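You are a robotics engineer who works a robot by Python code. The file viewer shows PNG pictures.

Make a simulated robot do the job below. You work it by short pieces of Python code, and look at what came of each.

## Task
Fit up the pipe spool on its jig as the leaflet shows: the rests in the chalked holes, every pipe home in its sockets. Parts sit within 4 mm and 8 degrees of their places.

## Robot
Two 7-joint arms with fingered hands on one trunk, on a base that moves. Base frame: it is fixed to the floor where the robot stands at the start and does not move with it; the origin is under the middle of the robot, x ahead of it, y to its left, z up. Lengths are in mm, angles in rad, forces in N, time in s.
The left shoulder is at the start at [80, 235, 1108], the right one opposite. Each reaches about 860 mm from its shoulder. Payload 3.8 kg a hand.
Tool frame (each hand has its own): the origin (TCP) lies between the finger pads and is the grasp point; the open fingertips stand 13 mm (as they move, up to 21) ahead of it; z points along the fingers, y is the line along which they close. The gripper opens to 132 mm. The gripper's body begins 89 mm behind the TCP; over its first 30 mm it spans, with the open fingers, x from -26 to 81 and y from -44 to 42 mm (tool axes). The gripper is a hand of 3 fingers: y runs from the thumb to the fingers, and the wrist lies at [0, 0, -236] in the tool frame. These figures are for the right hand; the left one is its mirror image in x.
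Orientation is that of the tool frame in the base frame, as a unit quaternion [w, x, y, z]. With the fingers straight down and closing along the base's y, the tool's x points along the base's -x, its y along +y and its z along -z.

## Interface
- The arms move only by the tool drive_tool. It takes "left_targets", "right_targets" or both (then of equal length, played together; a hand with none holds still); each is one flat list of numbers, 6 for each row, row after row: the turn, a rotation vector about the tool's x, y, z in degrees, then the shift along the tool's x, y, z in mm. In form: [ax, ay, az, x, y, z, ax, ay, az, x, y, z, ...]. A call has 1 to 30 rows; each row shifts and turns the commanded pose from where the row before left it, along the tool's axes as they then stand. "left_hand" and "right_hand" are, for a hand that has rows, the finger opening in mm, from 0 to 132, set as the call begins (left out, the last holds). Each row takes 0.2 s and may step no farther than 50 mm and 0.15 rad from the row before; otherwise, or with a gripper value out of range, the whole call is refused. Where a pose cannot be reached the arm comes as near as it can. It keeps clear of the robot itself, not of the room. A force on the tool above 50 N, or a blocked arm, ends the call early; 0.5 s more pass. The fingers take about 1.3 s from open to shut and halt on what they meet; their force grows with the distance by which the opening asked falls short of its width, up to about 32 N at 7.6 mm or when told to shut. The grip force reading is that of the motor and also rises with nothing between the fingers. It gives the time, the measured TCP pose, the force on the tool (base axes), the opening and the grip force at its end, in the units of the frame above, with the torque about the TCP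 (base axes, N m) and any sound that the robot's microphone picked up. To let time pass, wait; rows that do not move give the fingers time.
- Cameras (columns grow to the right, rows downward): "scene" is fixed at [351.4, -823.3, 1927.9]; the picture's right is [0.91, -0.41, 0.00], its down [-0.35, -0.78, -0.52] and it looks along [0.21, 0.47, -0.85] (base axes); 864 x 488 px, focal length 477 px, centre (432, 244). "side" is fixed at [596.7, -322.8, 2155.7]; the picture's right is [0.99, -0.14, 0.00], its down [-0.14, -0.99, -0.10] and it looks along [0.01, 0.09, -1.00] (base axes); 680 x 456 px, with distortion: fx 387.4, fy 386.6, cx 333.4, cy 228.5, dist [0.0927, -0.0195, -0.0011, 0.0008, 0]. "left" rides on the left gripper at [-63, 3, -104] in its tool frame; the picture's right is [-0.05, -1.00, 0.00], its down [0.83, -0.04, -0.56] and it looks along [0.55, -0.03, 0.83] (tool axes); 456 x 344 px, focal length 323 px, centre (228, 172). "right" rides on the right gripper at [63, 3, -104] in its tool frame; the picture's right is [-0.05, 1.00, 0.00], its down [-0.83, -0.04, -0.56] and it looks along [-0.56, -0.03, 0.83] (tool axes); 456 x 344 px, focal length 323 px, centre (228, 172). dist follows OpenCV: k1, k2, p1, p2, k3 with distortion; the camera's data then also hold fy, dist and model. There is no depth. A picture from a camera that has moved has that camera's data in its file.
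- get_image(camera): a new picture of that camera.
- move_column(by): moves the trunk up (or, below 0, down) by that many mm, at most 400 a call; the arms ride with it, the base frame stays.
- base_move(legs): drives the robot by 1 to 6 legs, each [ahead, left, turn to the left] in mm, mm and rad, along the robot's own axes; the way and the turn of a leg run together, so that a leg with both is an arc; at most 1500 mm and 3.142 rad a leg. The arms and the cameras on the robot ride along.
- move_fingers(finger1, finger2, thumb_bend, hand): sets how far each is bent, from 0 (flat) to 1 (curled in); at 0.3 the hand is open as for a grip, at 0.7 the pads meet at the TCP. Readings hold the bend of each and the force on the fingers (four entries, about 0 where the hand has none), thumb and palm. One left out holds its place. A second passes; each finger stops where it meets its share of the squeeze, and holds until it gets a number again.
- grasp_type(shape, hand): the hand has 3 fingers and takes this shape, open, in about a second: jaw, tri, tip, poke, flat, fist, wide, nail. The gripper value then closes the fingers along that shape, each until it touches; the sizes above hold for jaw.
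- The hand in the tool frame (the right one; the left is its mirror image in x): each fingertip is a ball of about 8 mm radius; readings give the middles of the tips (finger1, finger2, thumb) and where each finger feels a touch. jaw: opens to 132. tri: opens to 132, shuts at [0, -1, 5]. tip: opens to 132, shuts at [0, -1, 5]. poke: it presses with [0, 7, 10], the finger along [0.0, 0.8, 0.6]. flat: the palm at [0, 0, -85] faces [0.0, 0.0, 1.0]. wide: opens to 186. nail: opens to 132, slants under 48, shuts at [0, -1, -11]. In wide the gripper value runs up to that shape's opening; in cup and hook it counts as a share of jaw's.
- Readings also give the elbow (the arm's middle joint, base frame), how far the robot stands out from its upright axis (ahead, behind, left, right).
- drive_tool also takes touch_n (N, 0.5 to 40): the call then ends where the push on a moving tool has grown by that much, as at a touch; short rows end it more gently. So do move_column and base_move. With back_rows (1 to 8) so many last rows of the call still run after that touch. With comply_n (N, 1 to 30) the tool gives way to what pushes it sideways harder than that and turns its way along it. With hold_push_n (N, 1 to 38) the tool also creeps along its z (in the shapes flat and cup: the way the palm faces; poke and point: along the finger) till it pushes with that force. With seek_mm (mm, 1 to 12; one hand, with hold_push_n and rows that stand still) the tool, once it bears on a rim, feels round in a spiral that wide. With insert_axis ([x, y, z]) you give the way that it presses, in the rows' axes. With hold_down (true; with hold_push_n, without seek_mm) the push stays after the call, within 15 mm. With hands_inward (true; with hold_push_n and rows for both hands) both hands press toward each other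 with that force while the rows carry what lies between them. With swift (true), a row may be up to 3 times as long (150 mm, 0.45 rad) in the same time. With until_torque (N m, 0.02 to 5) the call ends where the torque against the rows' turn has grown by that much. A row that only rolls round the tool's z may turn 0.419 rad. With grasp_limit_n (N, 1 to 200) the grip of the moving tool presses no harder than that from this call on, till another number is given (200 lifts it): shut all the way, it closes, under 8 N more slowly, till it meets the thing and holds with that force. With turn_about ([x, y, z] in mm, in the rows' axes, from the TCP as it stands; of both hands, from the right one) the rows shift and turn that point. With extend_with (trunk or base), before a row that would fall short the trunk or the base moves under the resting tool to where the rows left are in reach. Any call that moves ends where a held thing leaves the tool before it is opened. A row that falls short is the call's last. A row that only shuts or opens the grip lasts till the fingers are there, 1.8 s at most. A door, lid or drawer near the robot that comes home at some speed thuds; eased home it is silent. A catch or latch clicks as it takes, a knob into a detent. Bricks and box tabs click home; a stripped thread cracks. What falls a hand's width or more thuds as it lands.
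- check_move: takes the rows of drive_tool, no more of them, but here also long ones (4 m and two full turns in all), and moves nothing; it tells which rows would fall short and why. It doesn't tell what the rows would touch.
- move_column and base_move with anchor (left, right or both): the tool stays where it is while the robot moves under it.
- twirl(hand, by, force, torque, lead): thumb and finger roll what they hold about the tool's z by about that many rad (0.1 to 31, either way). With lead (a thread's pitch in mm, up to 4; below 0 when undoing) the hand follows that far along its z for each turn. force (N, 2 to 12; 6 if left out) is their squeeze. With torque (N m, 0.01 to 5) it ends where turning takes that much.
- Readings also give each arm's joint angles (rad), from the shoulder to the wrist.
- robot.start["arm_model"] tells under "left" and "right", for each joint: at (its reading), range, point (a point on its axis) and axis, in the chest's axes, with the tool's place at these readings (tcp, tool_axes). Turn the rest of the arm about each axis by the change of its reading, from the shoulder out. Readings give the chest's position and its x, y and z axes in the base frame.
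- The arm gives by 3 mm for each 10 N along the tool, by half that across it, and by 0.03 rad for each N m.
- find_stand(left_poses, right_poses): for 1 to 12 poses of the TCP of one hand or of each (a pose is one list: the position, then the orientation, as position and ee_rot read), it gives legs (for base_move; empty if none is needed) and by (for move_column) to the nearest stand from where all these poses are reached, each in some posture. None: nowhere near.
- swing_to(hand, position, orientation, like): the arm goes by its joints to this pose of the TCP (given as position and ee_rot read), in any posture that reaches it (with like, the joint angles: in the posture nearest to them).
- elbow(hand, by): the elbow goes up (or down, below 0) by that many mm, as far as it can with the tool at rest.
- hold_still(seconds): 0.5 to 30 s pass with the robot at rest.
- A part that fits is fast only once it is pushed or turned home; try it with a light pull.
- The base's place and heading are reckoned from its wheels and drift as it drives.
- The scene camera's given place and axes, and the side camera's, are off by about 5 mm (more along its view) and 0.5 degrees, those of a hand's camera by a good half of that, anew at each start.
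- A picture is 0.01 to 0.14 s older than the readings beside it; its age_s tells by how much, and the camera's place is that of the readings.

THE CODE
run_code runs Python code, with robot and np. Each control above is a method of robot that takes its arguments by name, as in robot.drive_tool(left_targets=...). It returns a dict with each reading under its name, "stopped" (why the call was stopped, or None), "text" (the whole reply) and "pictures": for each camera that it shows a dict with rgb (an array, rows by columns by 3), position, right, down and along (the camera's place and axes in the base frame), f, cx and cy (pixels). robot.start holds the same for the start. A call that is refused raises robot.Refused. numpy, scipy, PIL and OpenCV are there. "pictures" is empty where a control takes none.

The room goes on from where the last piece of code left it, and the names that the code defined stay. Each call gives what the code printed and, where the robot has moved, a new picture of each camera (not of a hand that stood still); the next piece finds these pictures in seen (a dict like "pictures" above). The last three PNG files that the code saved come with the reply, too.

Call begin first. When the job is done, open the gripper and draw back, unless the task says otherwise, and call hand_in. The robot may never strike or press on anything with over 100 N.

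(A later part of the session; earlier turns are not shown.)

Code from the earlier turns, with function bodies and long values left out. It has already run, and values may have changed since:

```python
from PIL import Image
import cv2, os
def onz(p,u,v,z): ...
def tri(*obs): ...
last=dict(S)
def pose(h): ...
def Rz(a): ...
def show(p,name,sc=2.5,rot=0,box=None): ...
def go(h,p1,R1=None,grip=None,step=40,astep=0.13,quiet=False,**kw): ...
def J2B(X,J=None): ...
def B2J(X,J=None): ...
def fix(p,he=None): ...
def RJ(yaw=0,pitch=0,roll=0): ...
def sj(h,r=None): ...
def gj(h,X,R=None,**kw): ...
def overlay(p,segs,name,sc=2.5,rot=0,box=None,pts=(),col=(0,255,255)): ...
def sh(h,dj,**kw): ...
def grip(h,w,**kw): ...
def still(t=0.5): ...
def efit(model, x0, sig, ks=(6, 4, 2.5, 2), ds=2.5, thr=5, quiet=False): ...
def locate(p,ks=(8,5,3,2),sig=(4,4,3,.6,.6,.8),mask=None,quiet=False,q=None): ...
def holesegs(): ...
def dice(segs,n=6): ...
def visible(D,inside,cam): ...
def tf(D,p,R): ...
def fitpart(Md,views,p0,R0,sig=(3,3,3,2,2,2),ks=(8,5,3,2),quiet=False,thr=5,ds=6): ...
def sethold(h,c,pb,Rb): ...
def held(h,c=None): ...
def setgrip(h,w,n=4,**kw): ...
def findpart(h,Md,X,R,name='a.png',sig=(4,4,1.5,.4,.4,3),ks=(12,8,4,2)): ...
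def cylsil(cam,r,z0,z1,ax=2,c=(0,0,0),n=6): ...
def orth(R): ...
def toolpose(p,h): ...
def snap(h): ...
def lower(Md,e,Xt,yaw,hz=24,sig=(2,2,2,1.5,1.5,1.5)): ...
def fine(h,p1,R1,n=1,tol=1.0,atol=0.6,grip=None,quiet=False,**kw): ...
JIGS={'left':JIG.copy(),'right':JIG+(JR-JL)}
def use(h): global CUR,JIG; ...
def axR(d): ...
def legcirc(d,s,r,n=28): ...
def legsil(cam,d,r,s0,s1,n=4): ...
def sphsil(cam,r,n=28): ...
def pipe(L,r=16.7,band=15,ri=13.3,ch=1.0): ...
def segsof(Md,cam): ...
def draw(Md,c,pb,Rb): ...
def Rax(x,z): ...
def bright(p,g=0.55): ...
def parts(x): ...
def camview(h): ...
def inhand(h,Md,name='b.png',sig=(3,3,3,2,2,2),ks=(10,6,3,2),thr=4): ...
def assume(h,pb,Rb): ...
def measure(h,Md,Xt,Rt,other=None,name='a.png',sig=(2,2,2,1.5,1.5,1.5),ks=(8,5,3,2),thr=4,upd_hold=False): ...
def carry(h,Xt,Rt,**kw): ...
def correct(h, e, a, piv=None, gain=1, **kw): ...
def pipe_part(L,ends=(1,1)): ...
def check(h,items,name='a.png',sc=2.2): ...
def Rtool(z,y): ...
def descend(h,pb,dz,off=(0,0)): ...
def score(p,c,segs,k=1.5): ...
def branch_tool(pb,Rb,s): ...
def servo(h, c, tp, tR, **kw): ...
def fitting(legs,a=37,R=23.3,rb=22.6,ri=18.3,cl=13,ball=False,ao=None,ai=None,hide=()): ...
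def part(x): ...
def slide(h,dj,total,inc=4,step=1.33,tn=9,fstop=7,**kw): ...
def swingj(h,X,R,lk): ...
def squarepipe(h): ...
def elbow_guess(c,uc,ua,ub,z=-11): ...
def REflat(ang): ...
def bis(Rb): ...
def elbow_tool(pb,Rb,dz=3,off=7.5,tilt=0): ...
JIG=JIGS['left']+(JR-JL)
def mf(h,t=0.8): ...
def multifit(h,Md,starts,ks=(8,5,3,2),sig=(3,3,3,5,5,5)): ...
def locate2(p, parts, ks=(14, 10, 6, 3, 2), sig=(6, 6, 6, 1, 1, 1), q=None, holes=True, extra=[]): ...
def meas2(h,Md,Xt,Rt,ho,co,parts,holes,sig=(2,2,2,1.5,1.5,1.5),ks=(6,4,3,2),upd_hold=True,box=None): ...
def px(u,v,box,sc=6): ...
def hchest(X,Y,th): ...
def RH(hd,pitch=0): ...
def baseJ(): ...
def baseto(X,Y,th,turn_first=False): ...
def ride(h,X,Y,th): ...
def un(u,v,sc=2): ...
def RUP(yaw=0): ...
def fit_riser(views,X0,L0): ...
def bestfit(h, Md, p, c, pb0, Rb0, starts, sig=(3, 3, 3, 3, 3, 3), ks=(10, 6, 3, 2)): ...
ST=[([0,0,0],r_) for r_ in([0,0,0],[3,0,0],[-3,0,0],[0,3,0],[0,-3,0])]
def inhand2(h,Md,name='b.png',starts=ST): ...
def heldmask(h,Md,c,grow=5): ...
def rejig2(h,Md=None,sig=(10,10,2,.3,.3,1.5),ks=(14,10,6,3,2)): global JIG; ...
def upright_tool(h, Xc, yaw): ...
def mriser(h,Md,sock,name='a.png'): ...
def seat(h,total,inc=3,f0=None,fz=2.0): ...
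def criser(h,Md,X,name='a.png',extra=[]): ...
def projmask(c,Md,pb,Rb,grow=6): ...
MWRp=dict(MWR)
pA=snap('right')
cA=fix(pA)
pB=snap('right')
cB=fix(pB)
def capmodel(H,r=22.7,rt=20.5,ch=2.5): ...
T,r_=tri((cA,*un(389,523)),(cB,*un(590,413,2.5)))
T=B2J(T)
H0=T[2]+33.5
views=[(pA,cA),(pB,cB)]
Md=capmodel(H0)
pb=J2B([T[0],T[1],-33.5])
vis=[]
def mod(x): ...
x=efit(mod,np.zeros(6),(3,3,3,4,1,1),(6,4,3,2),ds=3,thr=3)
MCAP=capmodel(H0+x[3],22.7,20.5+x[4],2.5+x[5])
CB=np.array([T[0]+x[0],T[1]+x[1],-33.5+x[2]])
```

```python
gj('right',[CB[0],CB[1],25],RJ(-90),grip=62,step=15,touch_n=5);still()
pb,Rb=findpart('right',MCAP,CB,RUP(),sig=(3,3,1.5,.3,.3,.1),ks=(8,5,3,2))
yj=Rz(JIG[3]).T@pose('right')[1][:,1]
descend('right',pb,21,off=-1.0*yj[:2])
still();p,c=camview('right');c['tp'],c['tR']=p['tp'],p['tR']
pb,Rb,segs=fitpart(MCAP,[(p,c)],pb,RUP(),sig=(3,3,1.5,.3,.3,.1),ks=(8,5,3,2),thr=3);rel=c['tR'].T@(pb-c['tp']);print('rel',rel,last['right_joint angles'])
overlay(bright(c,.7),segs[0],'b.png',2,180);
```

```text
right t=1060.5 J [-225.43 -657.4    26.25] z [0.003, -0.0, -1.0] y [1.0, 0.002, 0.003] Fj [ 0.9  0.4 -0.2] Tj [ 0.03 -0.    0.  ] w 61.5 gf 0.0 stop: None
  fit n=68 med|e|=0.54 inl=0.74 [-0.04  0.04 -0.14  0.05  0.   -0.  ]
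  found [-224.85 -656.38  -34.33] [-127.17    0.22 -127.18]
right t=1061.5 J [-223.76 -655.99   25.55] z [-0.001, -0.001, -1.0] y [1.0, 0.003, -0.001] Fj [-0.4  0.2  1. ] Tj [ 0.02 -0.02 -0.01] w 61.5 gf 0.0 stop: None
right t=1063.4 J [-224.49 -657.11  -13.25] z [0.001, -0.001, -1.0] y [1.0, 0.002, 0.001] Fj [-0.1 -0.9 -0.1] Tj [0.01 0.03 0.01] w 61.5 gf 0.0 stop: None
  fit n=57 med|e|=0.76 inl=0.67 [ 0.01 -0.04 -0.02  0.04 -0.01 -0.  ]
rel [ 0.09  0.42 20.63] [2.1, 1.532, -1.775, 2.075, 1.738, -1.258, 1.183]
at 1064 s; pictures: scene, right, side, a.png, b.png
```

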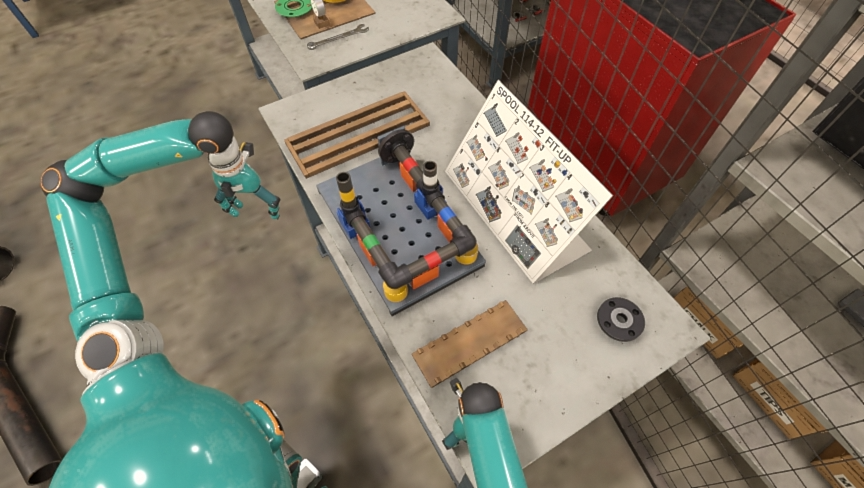

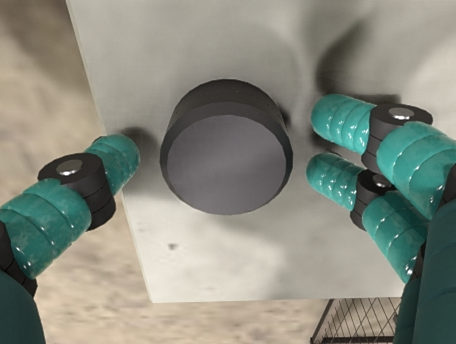

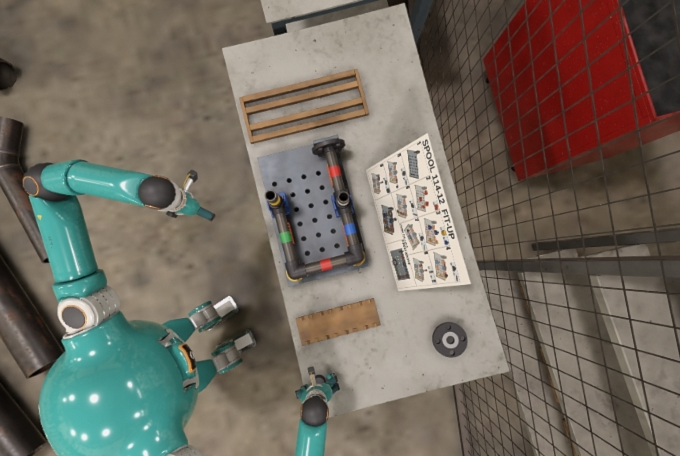

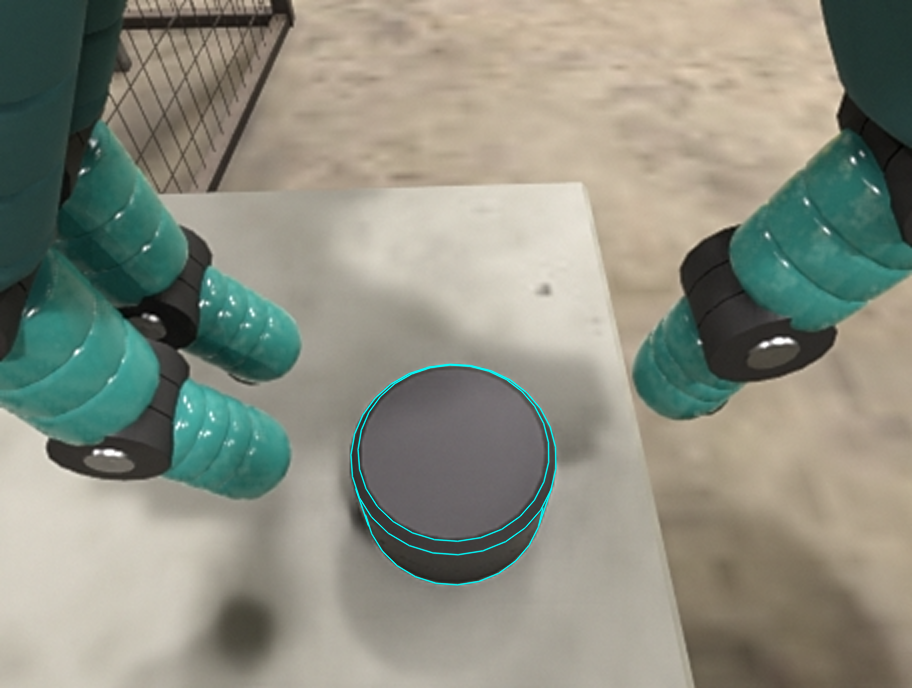

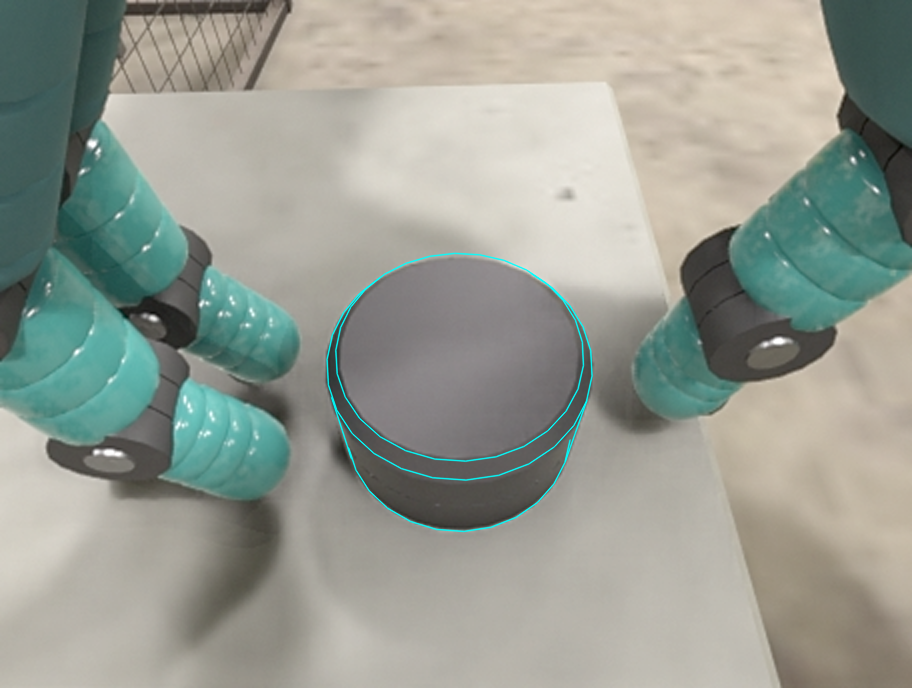

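```python
MCAP=capmodel(27.5,22.8,20.4,2.7)
grip('right',0);setgrip('right',0,n=3);assume('right',pb,Rb);print(last['right_finger forces'])
sh('right',[0,0,25],step=8);gj('right',[-215,-650,170],RJ(-30))
inhand2('right',MCAP)
print(ride('left',-520,-286,baseJ()[2]),ride('right',-520,-286,baseJ()[2]))
baseto(-520,-286,baseJ()[2]);sj('right');sj('left')
gj('right',[-10,-350,200],RJ(50));gj('right',[-50,-230,205],RJ(120));print(last['right_joint angles'])
d=rejig2('right',MCAP);d=d+rejig2('right',MCAP,ks=(6,3,2));JIGS['left']=JIGS['left']+d
```

```text
right t=1065.6 J [-224.69 -657.09  -13.45] z [0.001, 0.001, -1.0] y [1.0, 0.002, 0.001] Fj [-0.3 -0.5  0. ] Tj [-0.01 -0.08 -0.02] w 38.9 gf 32.7 stop: None
   tips [[12.4, 26.7, 5.1], [-11.9, 27.4, 4.7], [0.2, -26.2, 2.8]] [14.2, 14.8, 0.0, 0.1, 29.2, 0.1]
right t=1066.4 J [-224.59 -657.1   -13.35] z [0.001, 0.001, -1.0] y [1.0, 0.002, 0.001] Fj [-0.6  0.3  0.3] Tj [-0.01 -0.02 -0.01] w 38.4 gf 32.1 stop: None
[15.1, 14.7, 0.0, 0.1, 29.9, 0.1]
right t=1067.5 J [-223.81 -656.48   10.75] z [0.003, -0.0, -1.0] y [1.0, 0.005, 0.003] Fj [ 0.3 -0.  -1.8] Tj [ 0.02 -0.    0.  ] w 38.3 gf 31.4 stop: None
right t=1069.8 J [-214.89 -649.07  169.75] z [-0.006, -0.004, -1.0] y [0.505, 0.863, -0.007] Fj [-0.4 -0.2 -2.4] Tj [-0.01 -0.01  0.  ] w 38.2 gf 31.7 stop: None
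  best support 0.52
  in hand [-0.31  0.47 21.51] [[-0.012, -1.0, 0.002], [0.028, 0.002, 1.0], [-1.0, 0.012, 0.028]]
[[12.4, 26.7, 5.1], [-11.9, 27.4, 4.7], [0.2, -26.2, 2.8]] [15.3, 14.5, 0.0, 0.0, 29.3, 0.0]
[-199.  149.  192.] [ -10. -441.  170.]
[]
base [159.1, -358.8, 0.383] None
baseJ [-520.6 -283.6   15.2]
right t=1072.7 J [ -12.66 -438.63  170.05] z [-0.002, -0.006, -1.0] y [0.507, 0.862, -0.006] Fj [-0.8 -0.5 -2.1] Tj [0.   0.04 0.02] w 38.4 gf 31.8 stop: None
left t=1072.7 J [-199.76  152.73  191.65] z [0.004, -0.001, -1.0] y [-0.73, 0.683, -0.004] Fj [-0.5  0.3 -0.1] Tj [-0.01  0.01  0.01] w 69.7 gf 0.0 stop: None
right t=1075.2 J [  -9.13 -350.24  199.55] z [-0.0, -0.004, -1.0] y [-0.763, 0.646, -0.003] Fj [-0.3 -0.2 -1.8] Tj [ 0.    0.02 -0.03] w 38.1 gf 31.6 stop: None
right t=1077.7 J [ -50.29 -230.92  206.45] z [0.004, 0.009, -1.0] y [-0.865, -0.503, -0.008] Fj [ 0.6  0.3 -2.4] Tj [ 0.02 -0.02 -0.03] w 38.1 gf 32.0 stop: None
[2.293, 0.929, -1.216, 1.604, 1.983, -1.819, -2.142]
  fit n=117 med|e|=0.25 inl=0.98 [ 0.94 -0.76  0.45 -0.04  0.07  0.09]
JIG [643.11 -16.39 892.65   6.7 ] -> [642.52 -15.66 892.65   6.61] holes 8
  fit n=118 med|e|=0.25 inl=0.98 [ 0.05  0.03  0.56 -0.04  0.07  0.02]
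JIG [642.52 -15.66 892.65   6.61] -> [642.54 -15.69 892.65   6.6 ] holes 8
at 1079 s; pictures: scene, right, left, side, b.png, c.png
```

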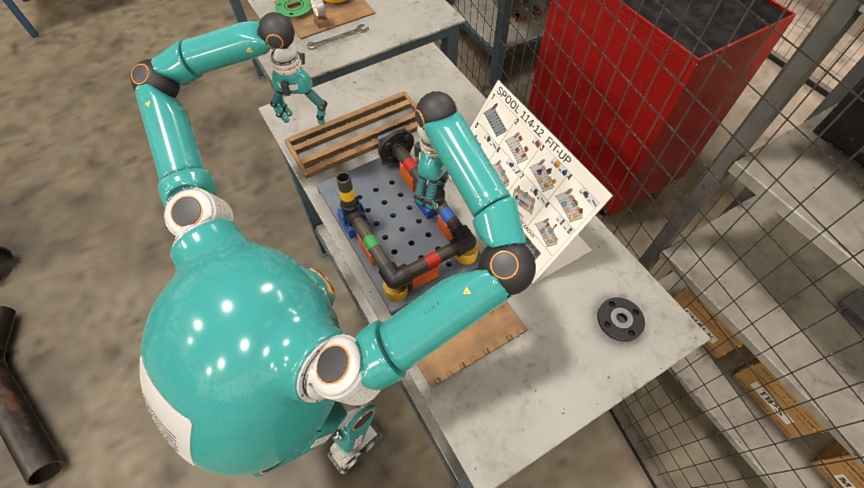

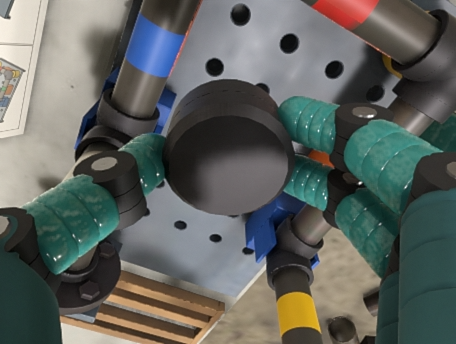

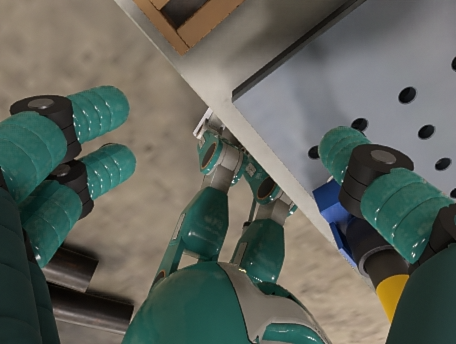

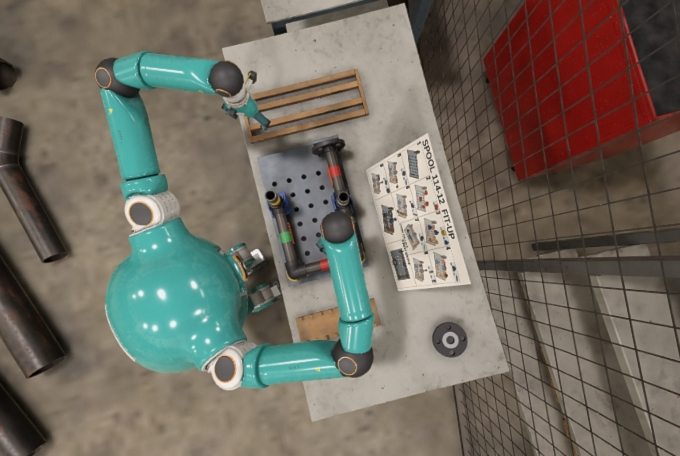

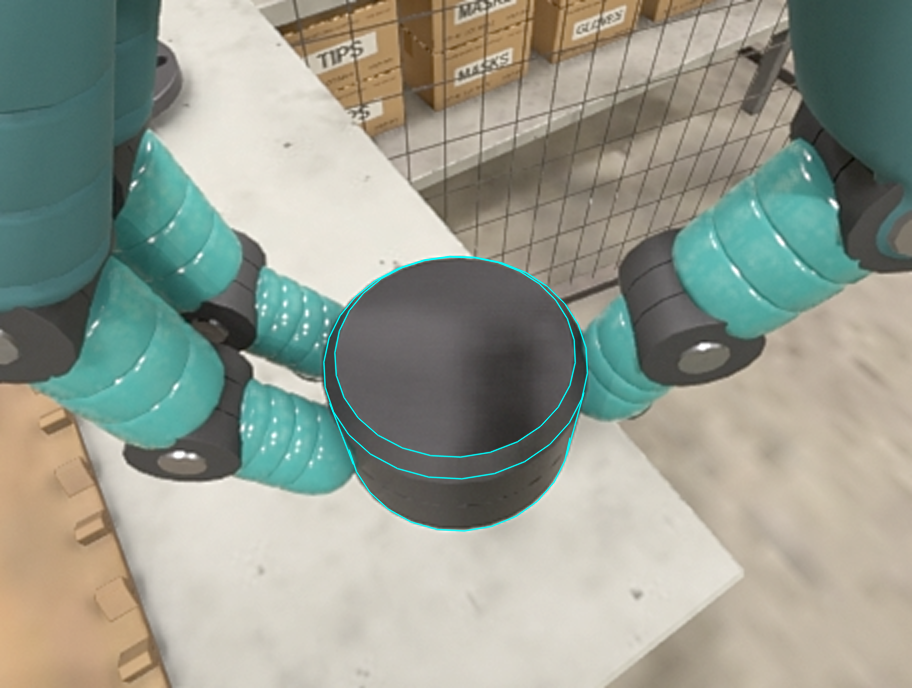

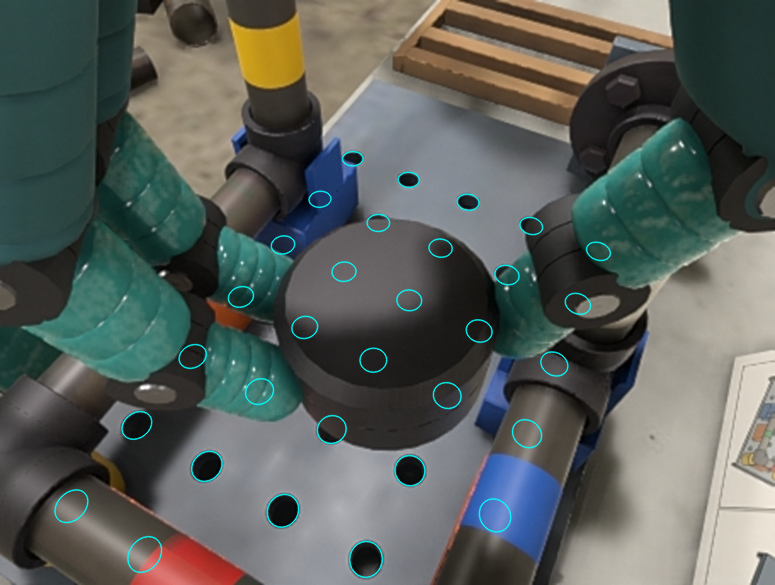

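```python
def mcap(h,Md,Mr,Xr,name='a.png',sig=(1.5,1.5,1.5,1,1,1)):
    still();p=snap(h);mk=heldmask(h,Md,fix(p),3)|projmask(fix(p),Mr,J2B(Xr),RUP(),4);c=locate(p,mask=mk,quiet=True)
    pb,Rb,segs=bestfit(h,Md,p,c,*held(h,c),ST[:1],sig=sig,ks=(5,4,3,2));sethold(h,c,pb,Rb)
    ax=Rz(JIG[3]).T@Rb[:,0];mouth=B2J(pb);lean=np.degrees(np.cross([0,0,1.],ax))
    p2=dict(p);p2['mask']=heldmask(h,Md,c,2)|tealmask(p)
    ps,Rs,s2=fitpart(Mr,[(p2,c)],J2B(Xr),RUP(),sig=(1,1,.3,.3,.3,.1),ks=(4,3,2,2),thr=3,quiet=True)
    top=B2J(ps+Rs[:,0]*Mr['L']/2)
    print('  mouth',mouth,'lean',lean,'riser top',top,'holes',len(c['vis']))
    overlay(bright(c,.7),list(segs[0])+list(s2[0])+holesegs(),name,2.5,180 if h=='right' else 0);return mouth,lean,top,pb,c
def tealmask(p):
    a=p['rgb'].astype(int);m=((a[...,1]-a[...,0]>22)&(a[...,2]-a[...,0]>15)&(a[...,1]>a[...,2]-8)).astype(np.uint8)
    return cv2.dilate(m,np.ones((5,5),np.uint8))>0
inhand2('right',MCAP)
tp,tR=upright_tool('right',[0,-125,183],125);go('right',tp,tR,quiet=True,step=20,touch_n=4);sj('right');print(last['right_joint angles'])
XW=[0.3,-125.2,124.5]
mouth,lean,top,pb,c=mcap('right',MCAP,MWRp,XW)
```

```text
best support 0.55
  in hand [-0.4   0.36 21.66] [[-0.013, -1.0, 0.003], [0.033, 0.002, 0.999], [-0.999, 0.013, 0.033]]
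[[12.4, 26.7, 5.1], [-11.9, 27.4, 4.7], [0.2, -26.2, 2.8]] [15.0, 14.5, 0.1, 0.0, 28.4, 0.0]
right t=1084.4 J [   2.22 -124.99  204.05] z [-0.036, -0.009, -0.999] y [-0.82, -0.572, 0.034] Fj [-0.4  0.3 -1.7] Tj [-0.   -0.01  0.  ] w 38.0 gf 32.6 stop: None
[2.34, 0.518, -1.271, 0.949, 1.871, -1.878, -2.478]
  best support 0.46
  in hand [ 0.24  0.06 21.19] [[-0.028, -1.0, 0.002], [0.021, 0.002, 1.0], [-0.999, 0.028, 0.021]]
  mouth [  -0.22 -125.99  182.62] lean [-1.23  0.11  0.  ] riser top [   0.19 -125.58  164.52] holes 8
at 1085 s; pictures: scene, right, side, b.png, a.png
```

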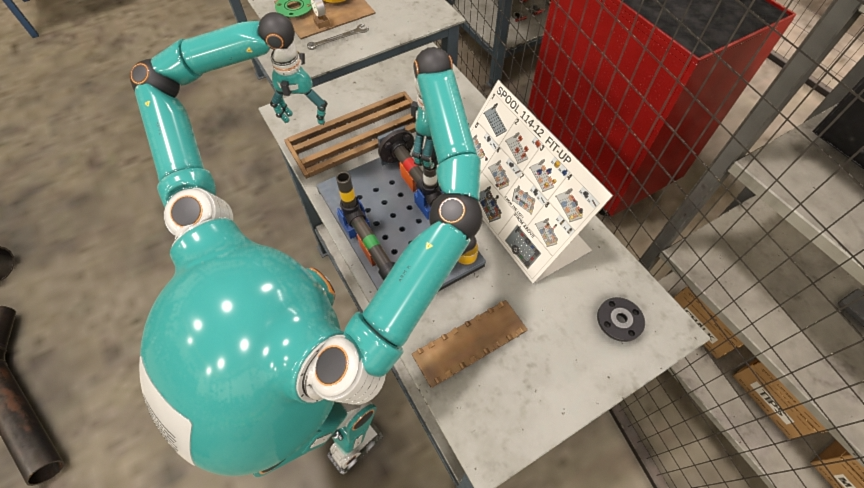

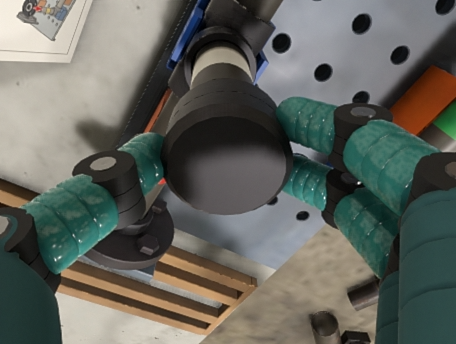

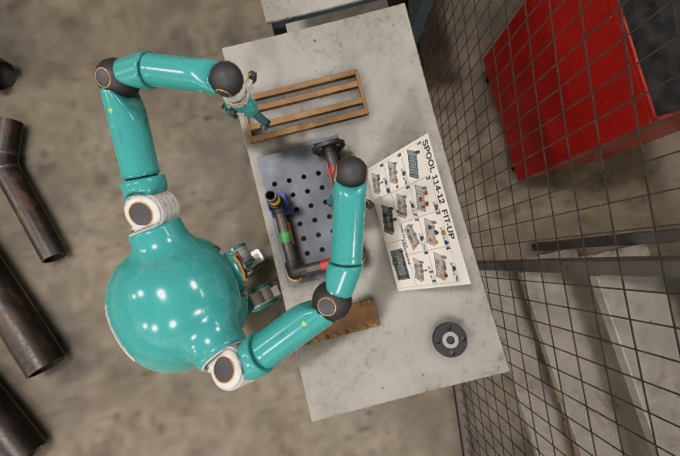

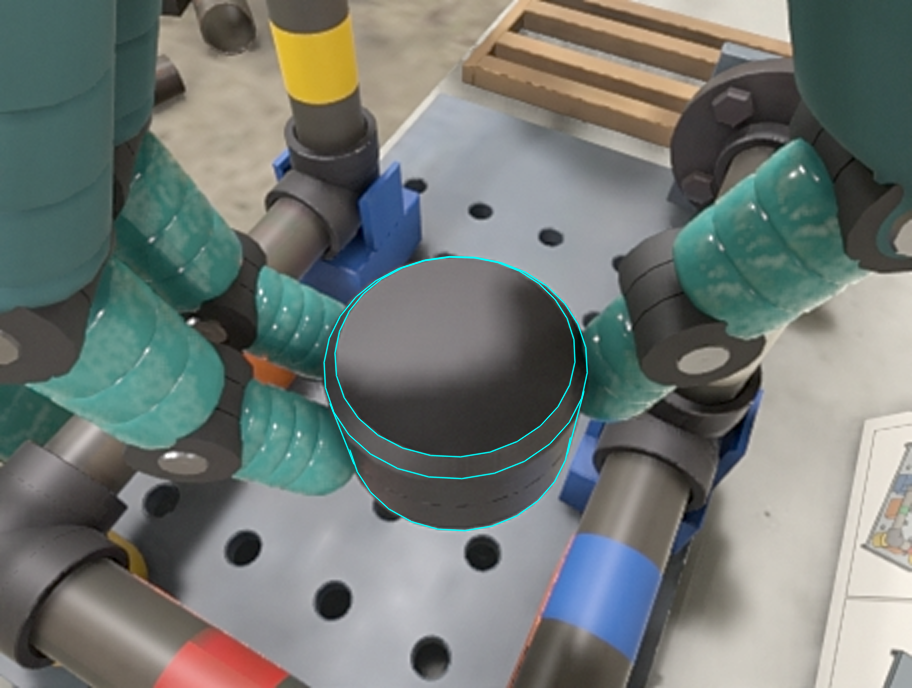

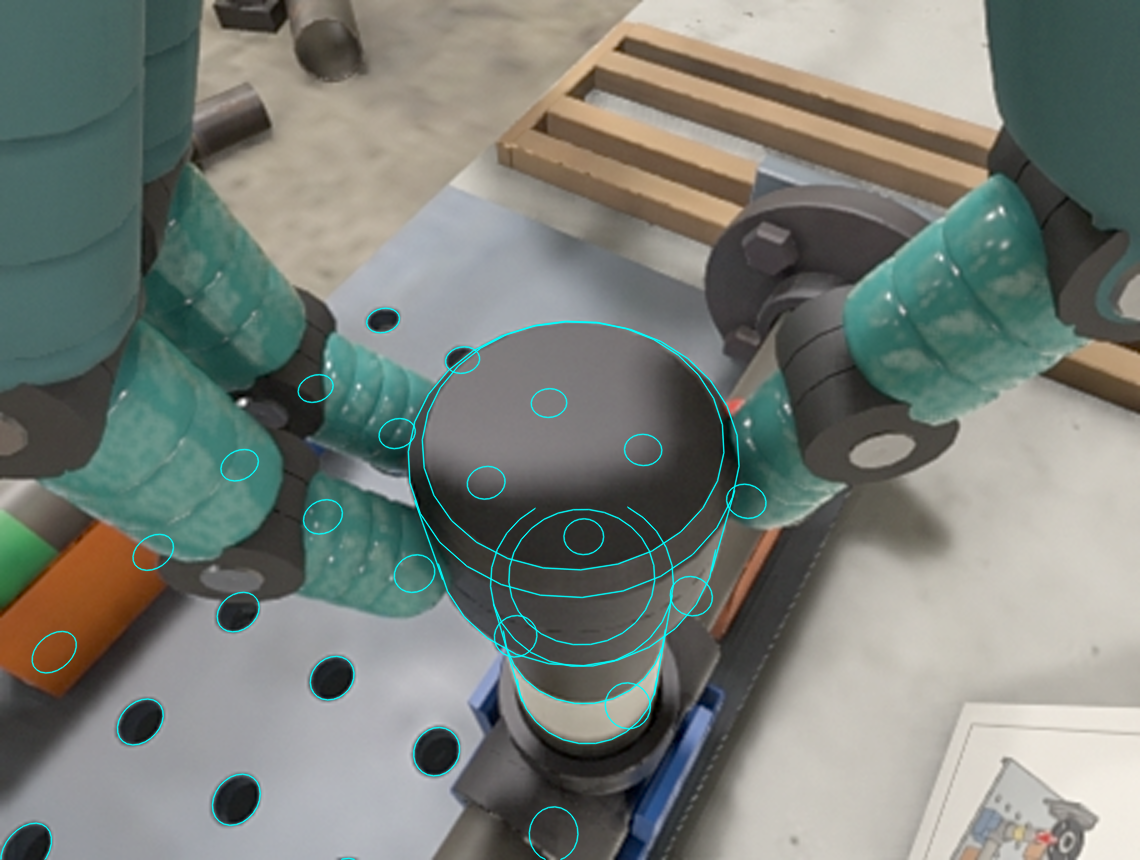

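```python
correct('right',[-0.25,-0.4,0],lean*0.4,piv=pb)
sh('right',[0,0,-14.5],step=4,touch_n=3)
mouth,lean,top,pb,c=mcap('right',MCAP,MWRp,XW,name='b.png');f0=mf('right');print(f0)
e=(mouth-top)*[1,1,0]
if np.linalg.norm(e)<1.6:
    sh('right',-e*0.7);dn=seat('right',14,2,f0,fz=1.8)
    mouth,lean,top,pb,c=mcap('right',MCAP,MWRp,XW)
```

```text
right t=1085.3 J [   2.29 -127.01  204.05] z [-0.036, -0.009, -0.999] y [-0.82, -0.571, 0.034] Fj [-0.6 -0.3 -2.9] Tj [ 0.03 -0.03 -0.02] w 38.0 gf 32.0 stop: None
right t=1086.7 J [   2.26 -124.69  190.65] z [-0.036, -0.002, -0.999] y [-0.82, -0.572, 0.031] Fj [ 0.6  0.4 -2.9] Tj [0.01 0.03 0.01] w 38.0 gf 32.1 stop: None
  best support 0.44
  in hand [ 0.33  0.17 21.18] [[-0.032, -0.999, 0.002], [0.018, 0.002, 1.0], [-0.999, 0.032, 0.017]]
  mouth [   0.07 -124.7   168.72] lean [-1.1   0.23  0.  ] riser top [   0.02 -125.62  164.52] holes 7
[-0.15  0.12 -2.31]
right t=1088.5 J [   0.17 -125.36  189.85] z [-0.035, -0.005, -0.999] y [-0.82, -0.572, 0.032] Fj [ 0.4 -0.6 -2.8] Tj [-0.01  0.02  0.01] w 38.0 gf 31.9 stop: None
right t=1089.1 J [   1.9  -125.15  187.55] z [-0.035, -0.005, -0.999] y [-0.82, -0.572, 0.032] Fj [-0.  -0.4 -1.8] Tj [ 0.01 -0.02  0.04] w 38.0 gf 31.6 stop: None
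     2 [-0.37  0.1   0.18]
right t=1090.3 J [   1.3  -125.99  185.65] z [-0.035, -0.005, -0.999] y [-0.82, -0.572, 0.032] Fj [-0.5 -0.2 -1.8] Tj [ 0.03 -0.02  0.  ] w 38.0 gf 32.3 stop: None
     4 [-0.06 -0.24 -0.13]
right t=1091.5 J [   1.56 -125.52  183.95] z [-0.035, -0.005, -0.999] y [-0.82, -0.572, 0.032] Fj [-0.1  0.3 -2.9] Tj [-0.02  0.01 -0.01] w 38.0 gf 32.0 stop: None
     6 [-0.01 -0.3  -0.16]
right t=1092.7 J [   2.75 -125.65  180.15] z [-0.035, -0.005, -0.999] y [-0.82, -0.572, 0.032] Fj [-1.2  1.  -2.7] Tj [0.02 0.04 0.02] w 38.1 gf 32.2 stop: None
     8 [ 0.52 -0.4   0.35]
right t=1094.9 J [  -0.13 -126.13  180.75] z [-0.035, -0.005, -0.999] y [-0.82, -0.572, 0.032] Fj [-0.2 -0.2 -2.1] Tj [-0.01 -0.06  0.01] w 38.1 gf 32.4 stop: None
     10 [0.04 0.1  0.3 ]
right t=1096.8 J [   0.24 -126.47  176.55] z [-0.035, -0.005, -0.999] y [-0.82, -0.572, 0.032] Fj [ 0.6 -0.8 -2.3] Tj [-0.02 -0.02  0.03] w 38.1 gf 31.7 stop: None
     12 [ 0.39 -0.05  0.26]
right t=1098.0 J [   1.05 -125.56  175.45] z [-0.035, -0.005, -0.999] y [-0.819, -0.573, 0.032] Fj [ 0.1 -0.4 -1.6] Tj [-0.03  0.01  0.01] w 38.1 gf 32.1 stop: None
     14 [ 0.3  -0.18  0.12]
  best support 0.50
  in hand [ 0.03 -0.23 21.28] [[-0.019, -1.0, 0.002], [0.013, 0.002, 1.0], [-1.0, 0.019, 0.013]]
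  mouth [  -0.16 -125.28  153.91] lean [-0.72  0.87  0.  ] riser top [   0.23 -125.49  164.51] holes 8
at 1099 s; pictures: scene, right, side, b.png, a.png
```

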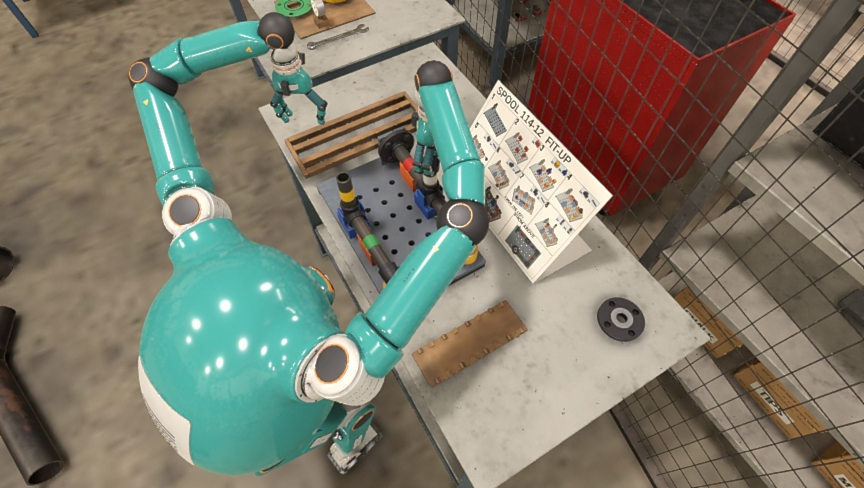

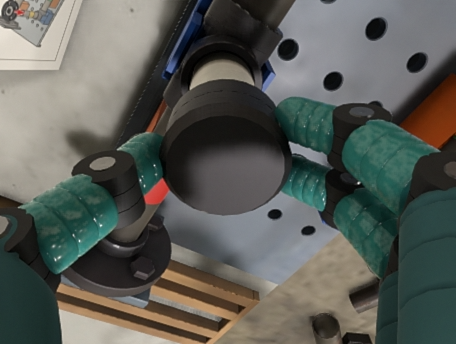

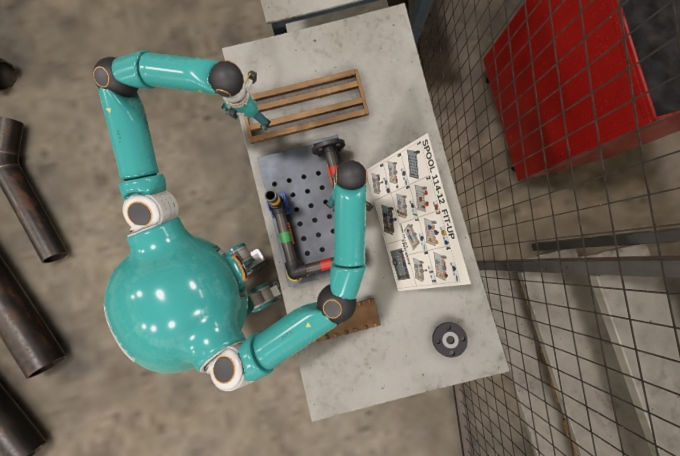

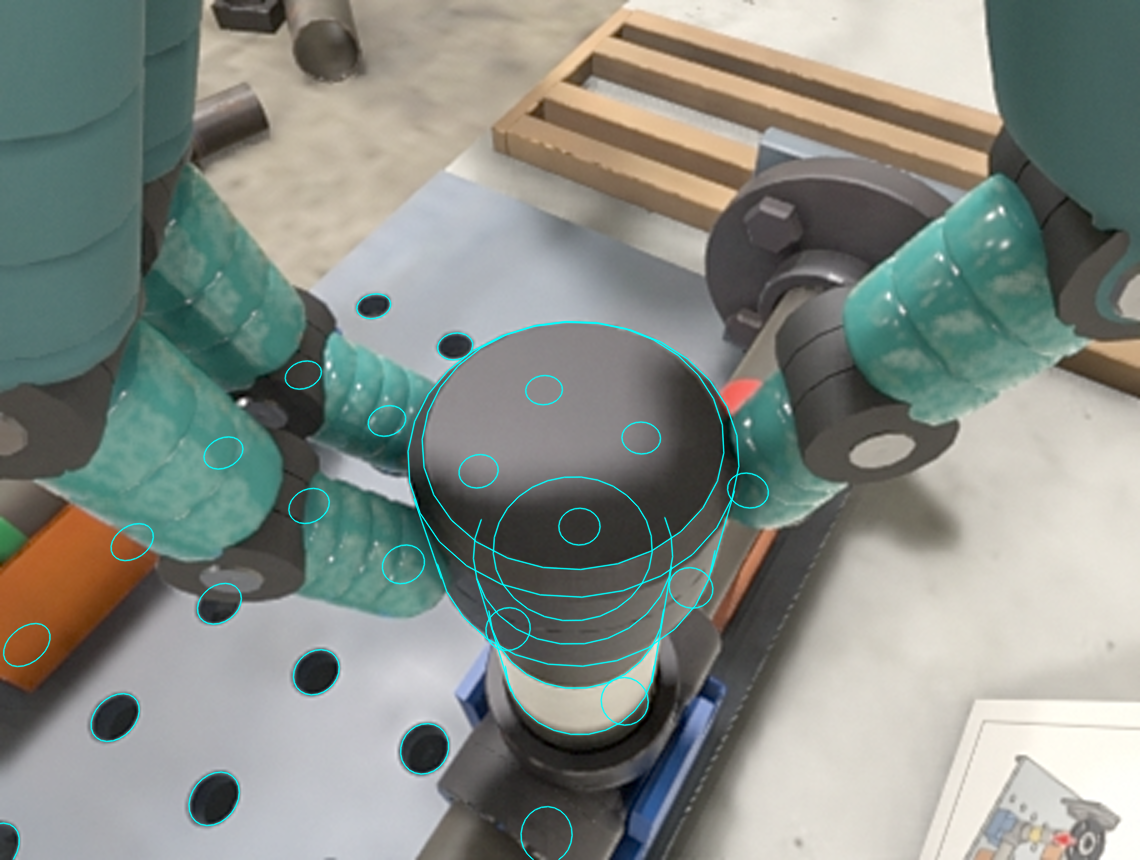

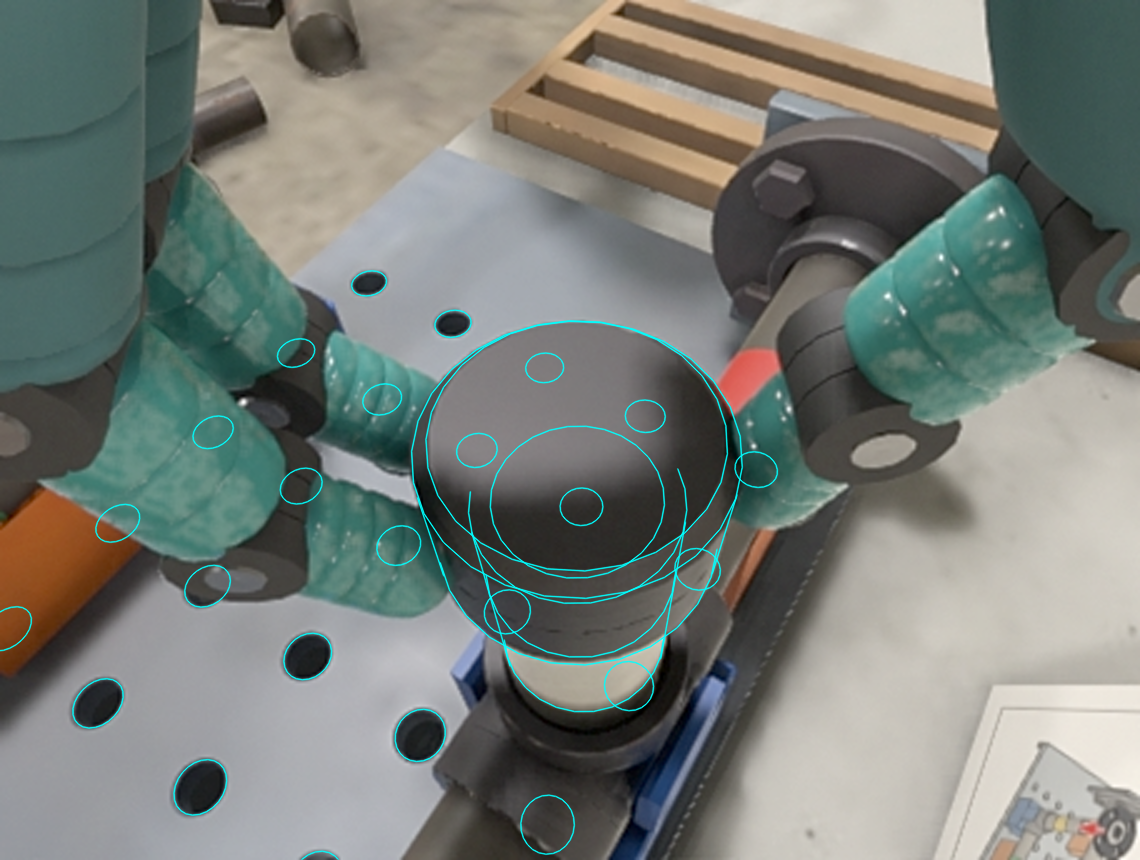

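```python
seat('right',6.4,0.8,f0,fz=2.8)
mouth,lean,top,pb,c=mcap('right',MCAP,MWRp,XW,name='b.png')
```

```text
right t=1099.4 J [   1.14 -125.67  175.65] z [-0.035, -0.005, -0.999] y [-0.82, -0.572, 0.032] Fj [ 0.1  0.2 -2.2] Tj [0.   0.03 0.02] w 38.1 gf 31.8 stop: None
     0.8 [0.52 0.01 0.34]
right t=1100.5 J [   0.12 -125.75  173.05] z [-0.035, -0.005, -0.999] y [-0.82, -0.572, 0.032] Fj [-0.6 -0.1 -1.4] Tj [ 0.01 -0.01 -0.03] w 37.9 gf 32.1 stop: None
     1.6 [0.39 0.17 0.65]
right t=1101.6 J [   1.49 -126.92  172.35] z [-0.035, -0.005, -0.999] y [-0.82, -0.572, 0.032] Fj [-0.2  0.3 -1.5] Tj [ 0.    0.   -0.03] w 37.9 gf 32.1 stop: None
     2.4000000000000004 [-0.31 -0.01 -0.09]
right t=1102.6 J [  -0.53 -126.18  171.55] z [-0.035, -0.005, -0.999] y [-0.819, -0.573, 0.032] Fj [ 1.3  0.1 -1.7] Tj [ 0.02 -0.    0.01] w 37.9 gf 32.2 stop: None
     3.2 [ 0.8  -0.14  0.2 ]
right t=1103.6 J [  -0.04 -126.24  171.25] z [-0.034, -0.003, -0.999] y [-0.82, -0.572, 0.03] Fj [ 1.2  0.4 -1.1] Tj [-0.   -0.04 -0.01] w 37.9 gf 32.2 stop: None
     4.0 [1.01 0.33 1.23]
right t=1104.5 J [   1.2  -125.98  171.35] z [-0.034, -0.003, -0.999] y [-0.82, -0.572, 0.03] Fj [ 0.9  0.2 -0.3] Tj [-0.   -0.03 -0.01] w 37.9 gf 32.3 stop: None
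     4.8 [1.37 0.16 1.62]
right t=1105.5 J [   1.51 -125.91  171.05] z [-0.034, -0.003, -0.999] y [-0.82, -0.572, 0.03] Fj [0.8 0.8 2.1] Tj [-0.03 -0.06 -0.01] w 38.1 gf 31.8 stop: None
     5.6 [ 1.13 -0.29  4.52]
  best support 0.44
  in hand [-0.12 -0.21 21.44] [[-0.021, -1.0, 0.002], [0.017, 0.002, 1.0], [-1.0, 0.021, 0.017]]
  mouth [  -0.59 -125.18  149.78] lean [-0.64  0.53  0.  ] riser top [   0.29 -125.42  164.51] holes 8
at 1107 s; pictures: scene, right, side, b.png
```

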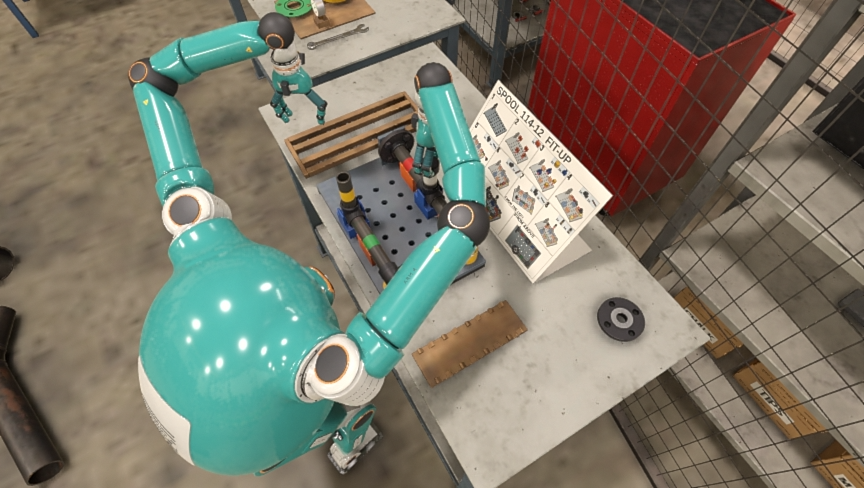

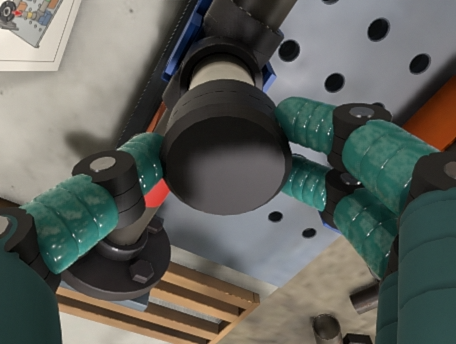

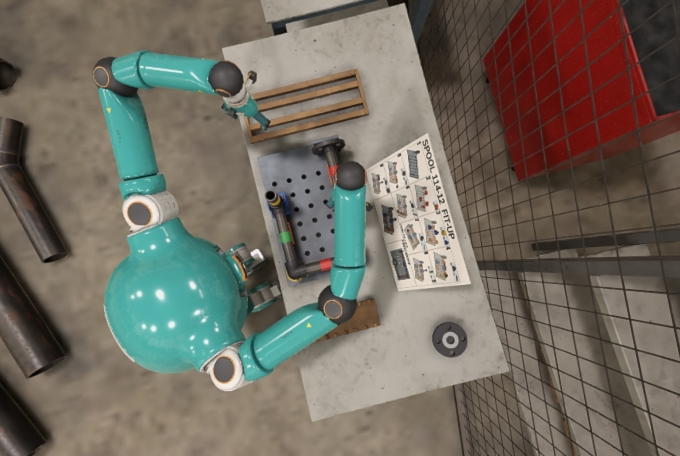

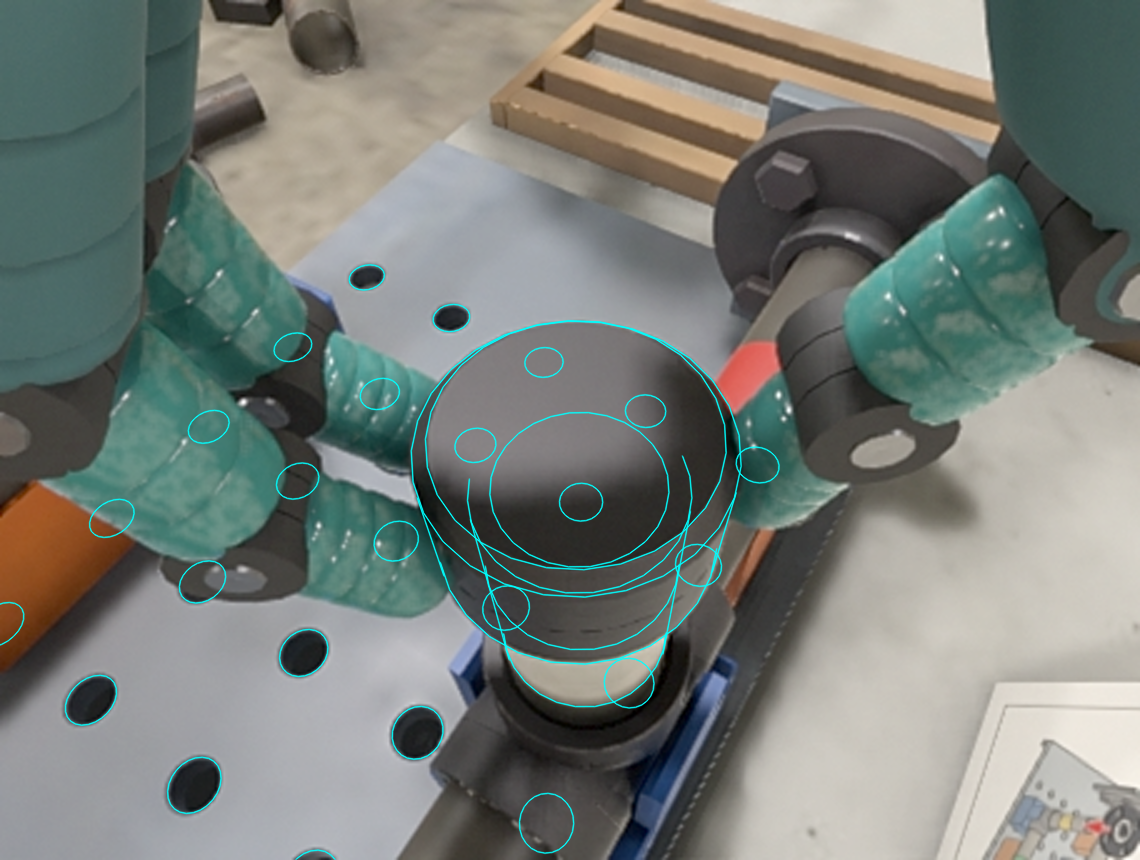

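```python
sh('right',[0.7,0,0.5]);print(mf('right')-f0)
setgrip('right',70,n=6);sh('right',[0,0,45],step=10,touch_n=4);print(last['right_joint angles'])
still(1);p=snap('right');c=locate(p,quiet=True,mask=projmask(fix(p),MCAP,J2B([0,-125,150]),RUP())|projmask(fix(p),MWRp,J2B(XW),RUP()))
pb,Rb,segs=fitpart(MCAP,[(p,c)],J2B([0,-125,150]),RUP(),sig=(2,2,.7,.7,.7,.1),ks=(6,4,3,2),thr=3);print(B2J(pb),Rz(JIG[3]).T@Rb[:,0])
overlay(bright(c,.7),list(segs[0])+holesegs(),'a.png',2.2,180);
```

```text
right t=1107.0 J [   1.6  -126.02  171.15] z [-0.034, -0.003, -0.999] y [-0.82, -0.572, 0.03] Fj [ 0.1 -0.5  1.7] Tj [ 0.02 -0.07 -0.01] w 38.3 gf 32.3 stop: None
[ 0.77 -0.52  3.07]
right t=1110.2 J [   1.18 -125.27  168.95] z [-0.035, -0.005, -0.999] y [-0.82, -0.571, 0.032] Fj [ 1.  -1.  -0.5] Tj [ 0.03 -0.02 -0.01] w 69.7 gf 0.0 stop: None
right t=1112.4 J [   0.59 -126.01  216.65] z [-0.035, -0.005, -0.999] y [-0.819, -0.573, 0.032] Fj [-0.   0.7 -0.2] Tj [-0.03 -0.02  0.  ] w 69.7 gf 0.1 stop: None
[2.332, 0.51, -1.241, 0.927, 1.854, -1.897, -2.489]
  fit n=73 med|e|=0.42 inl=0.78 [-0.06 -0.   -0.06 -0.06  0.   -0.  ]
[  -0.38 -125.14  150.31] [-0.  0.  1.]
at 1113 s; pictures: scene, right, side, a.png
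```

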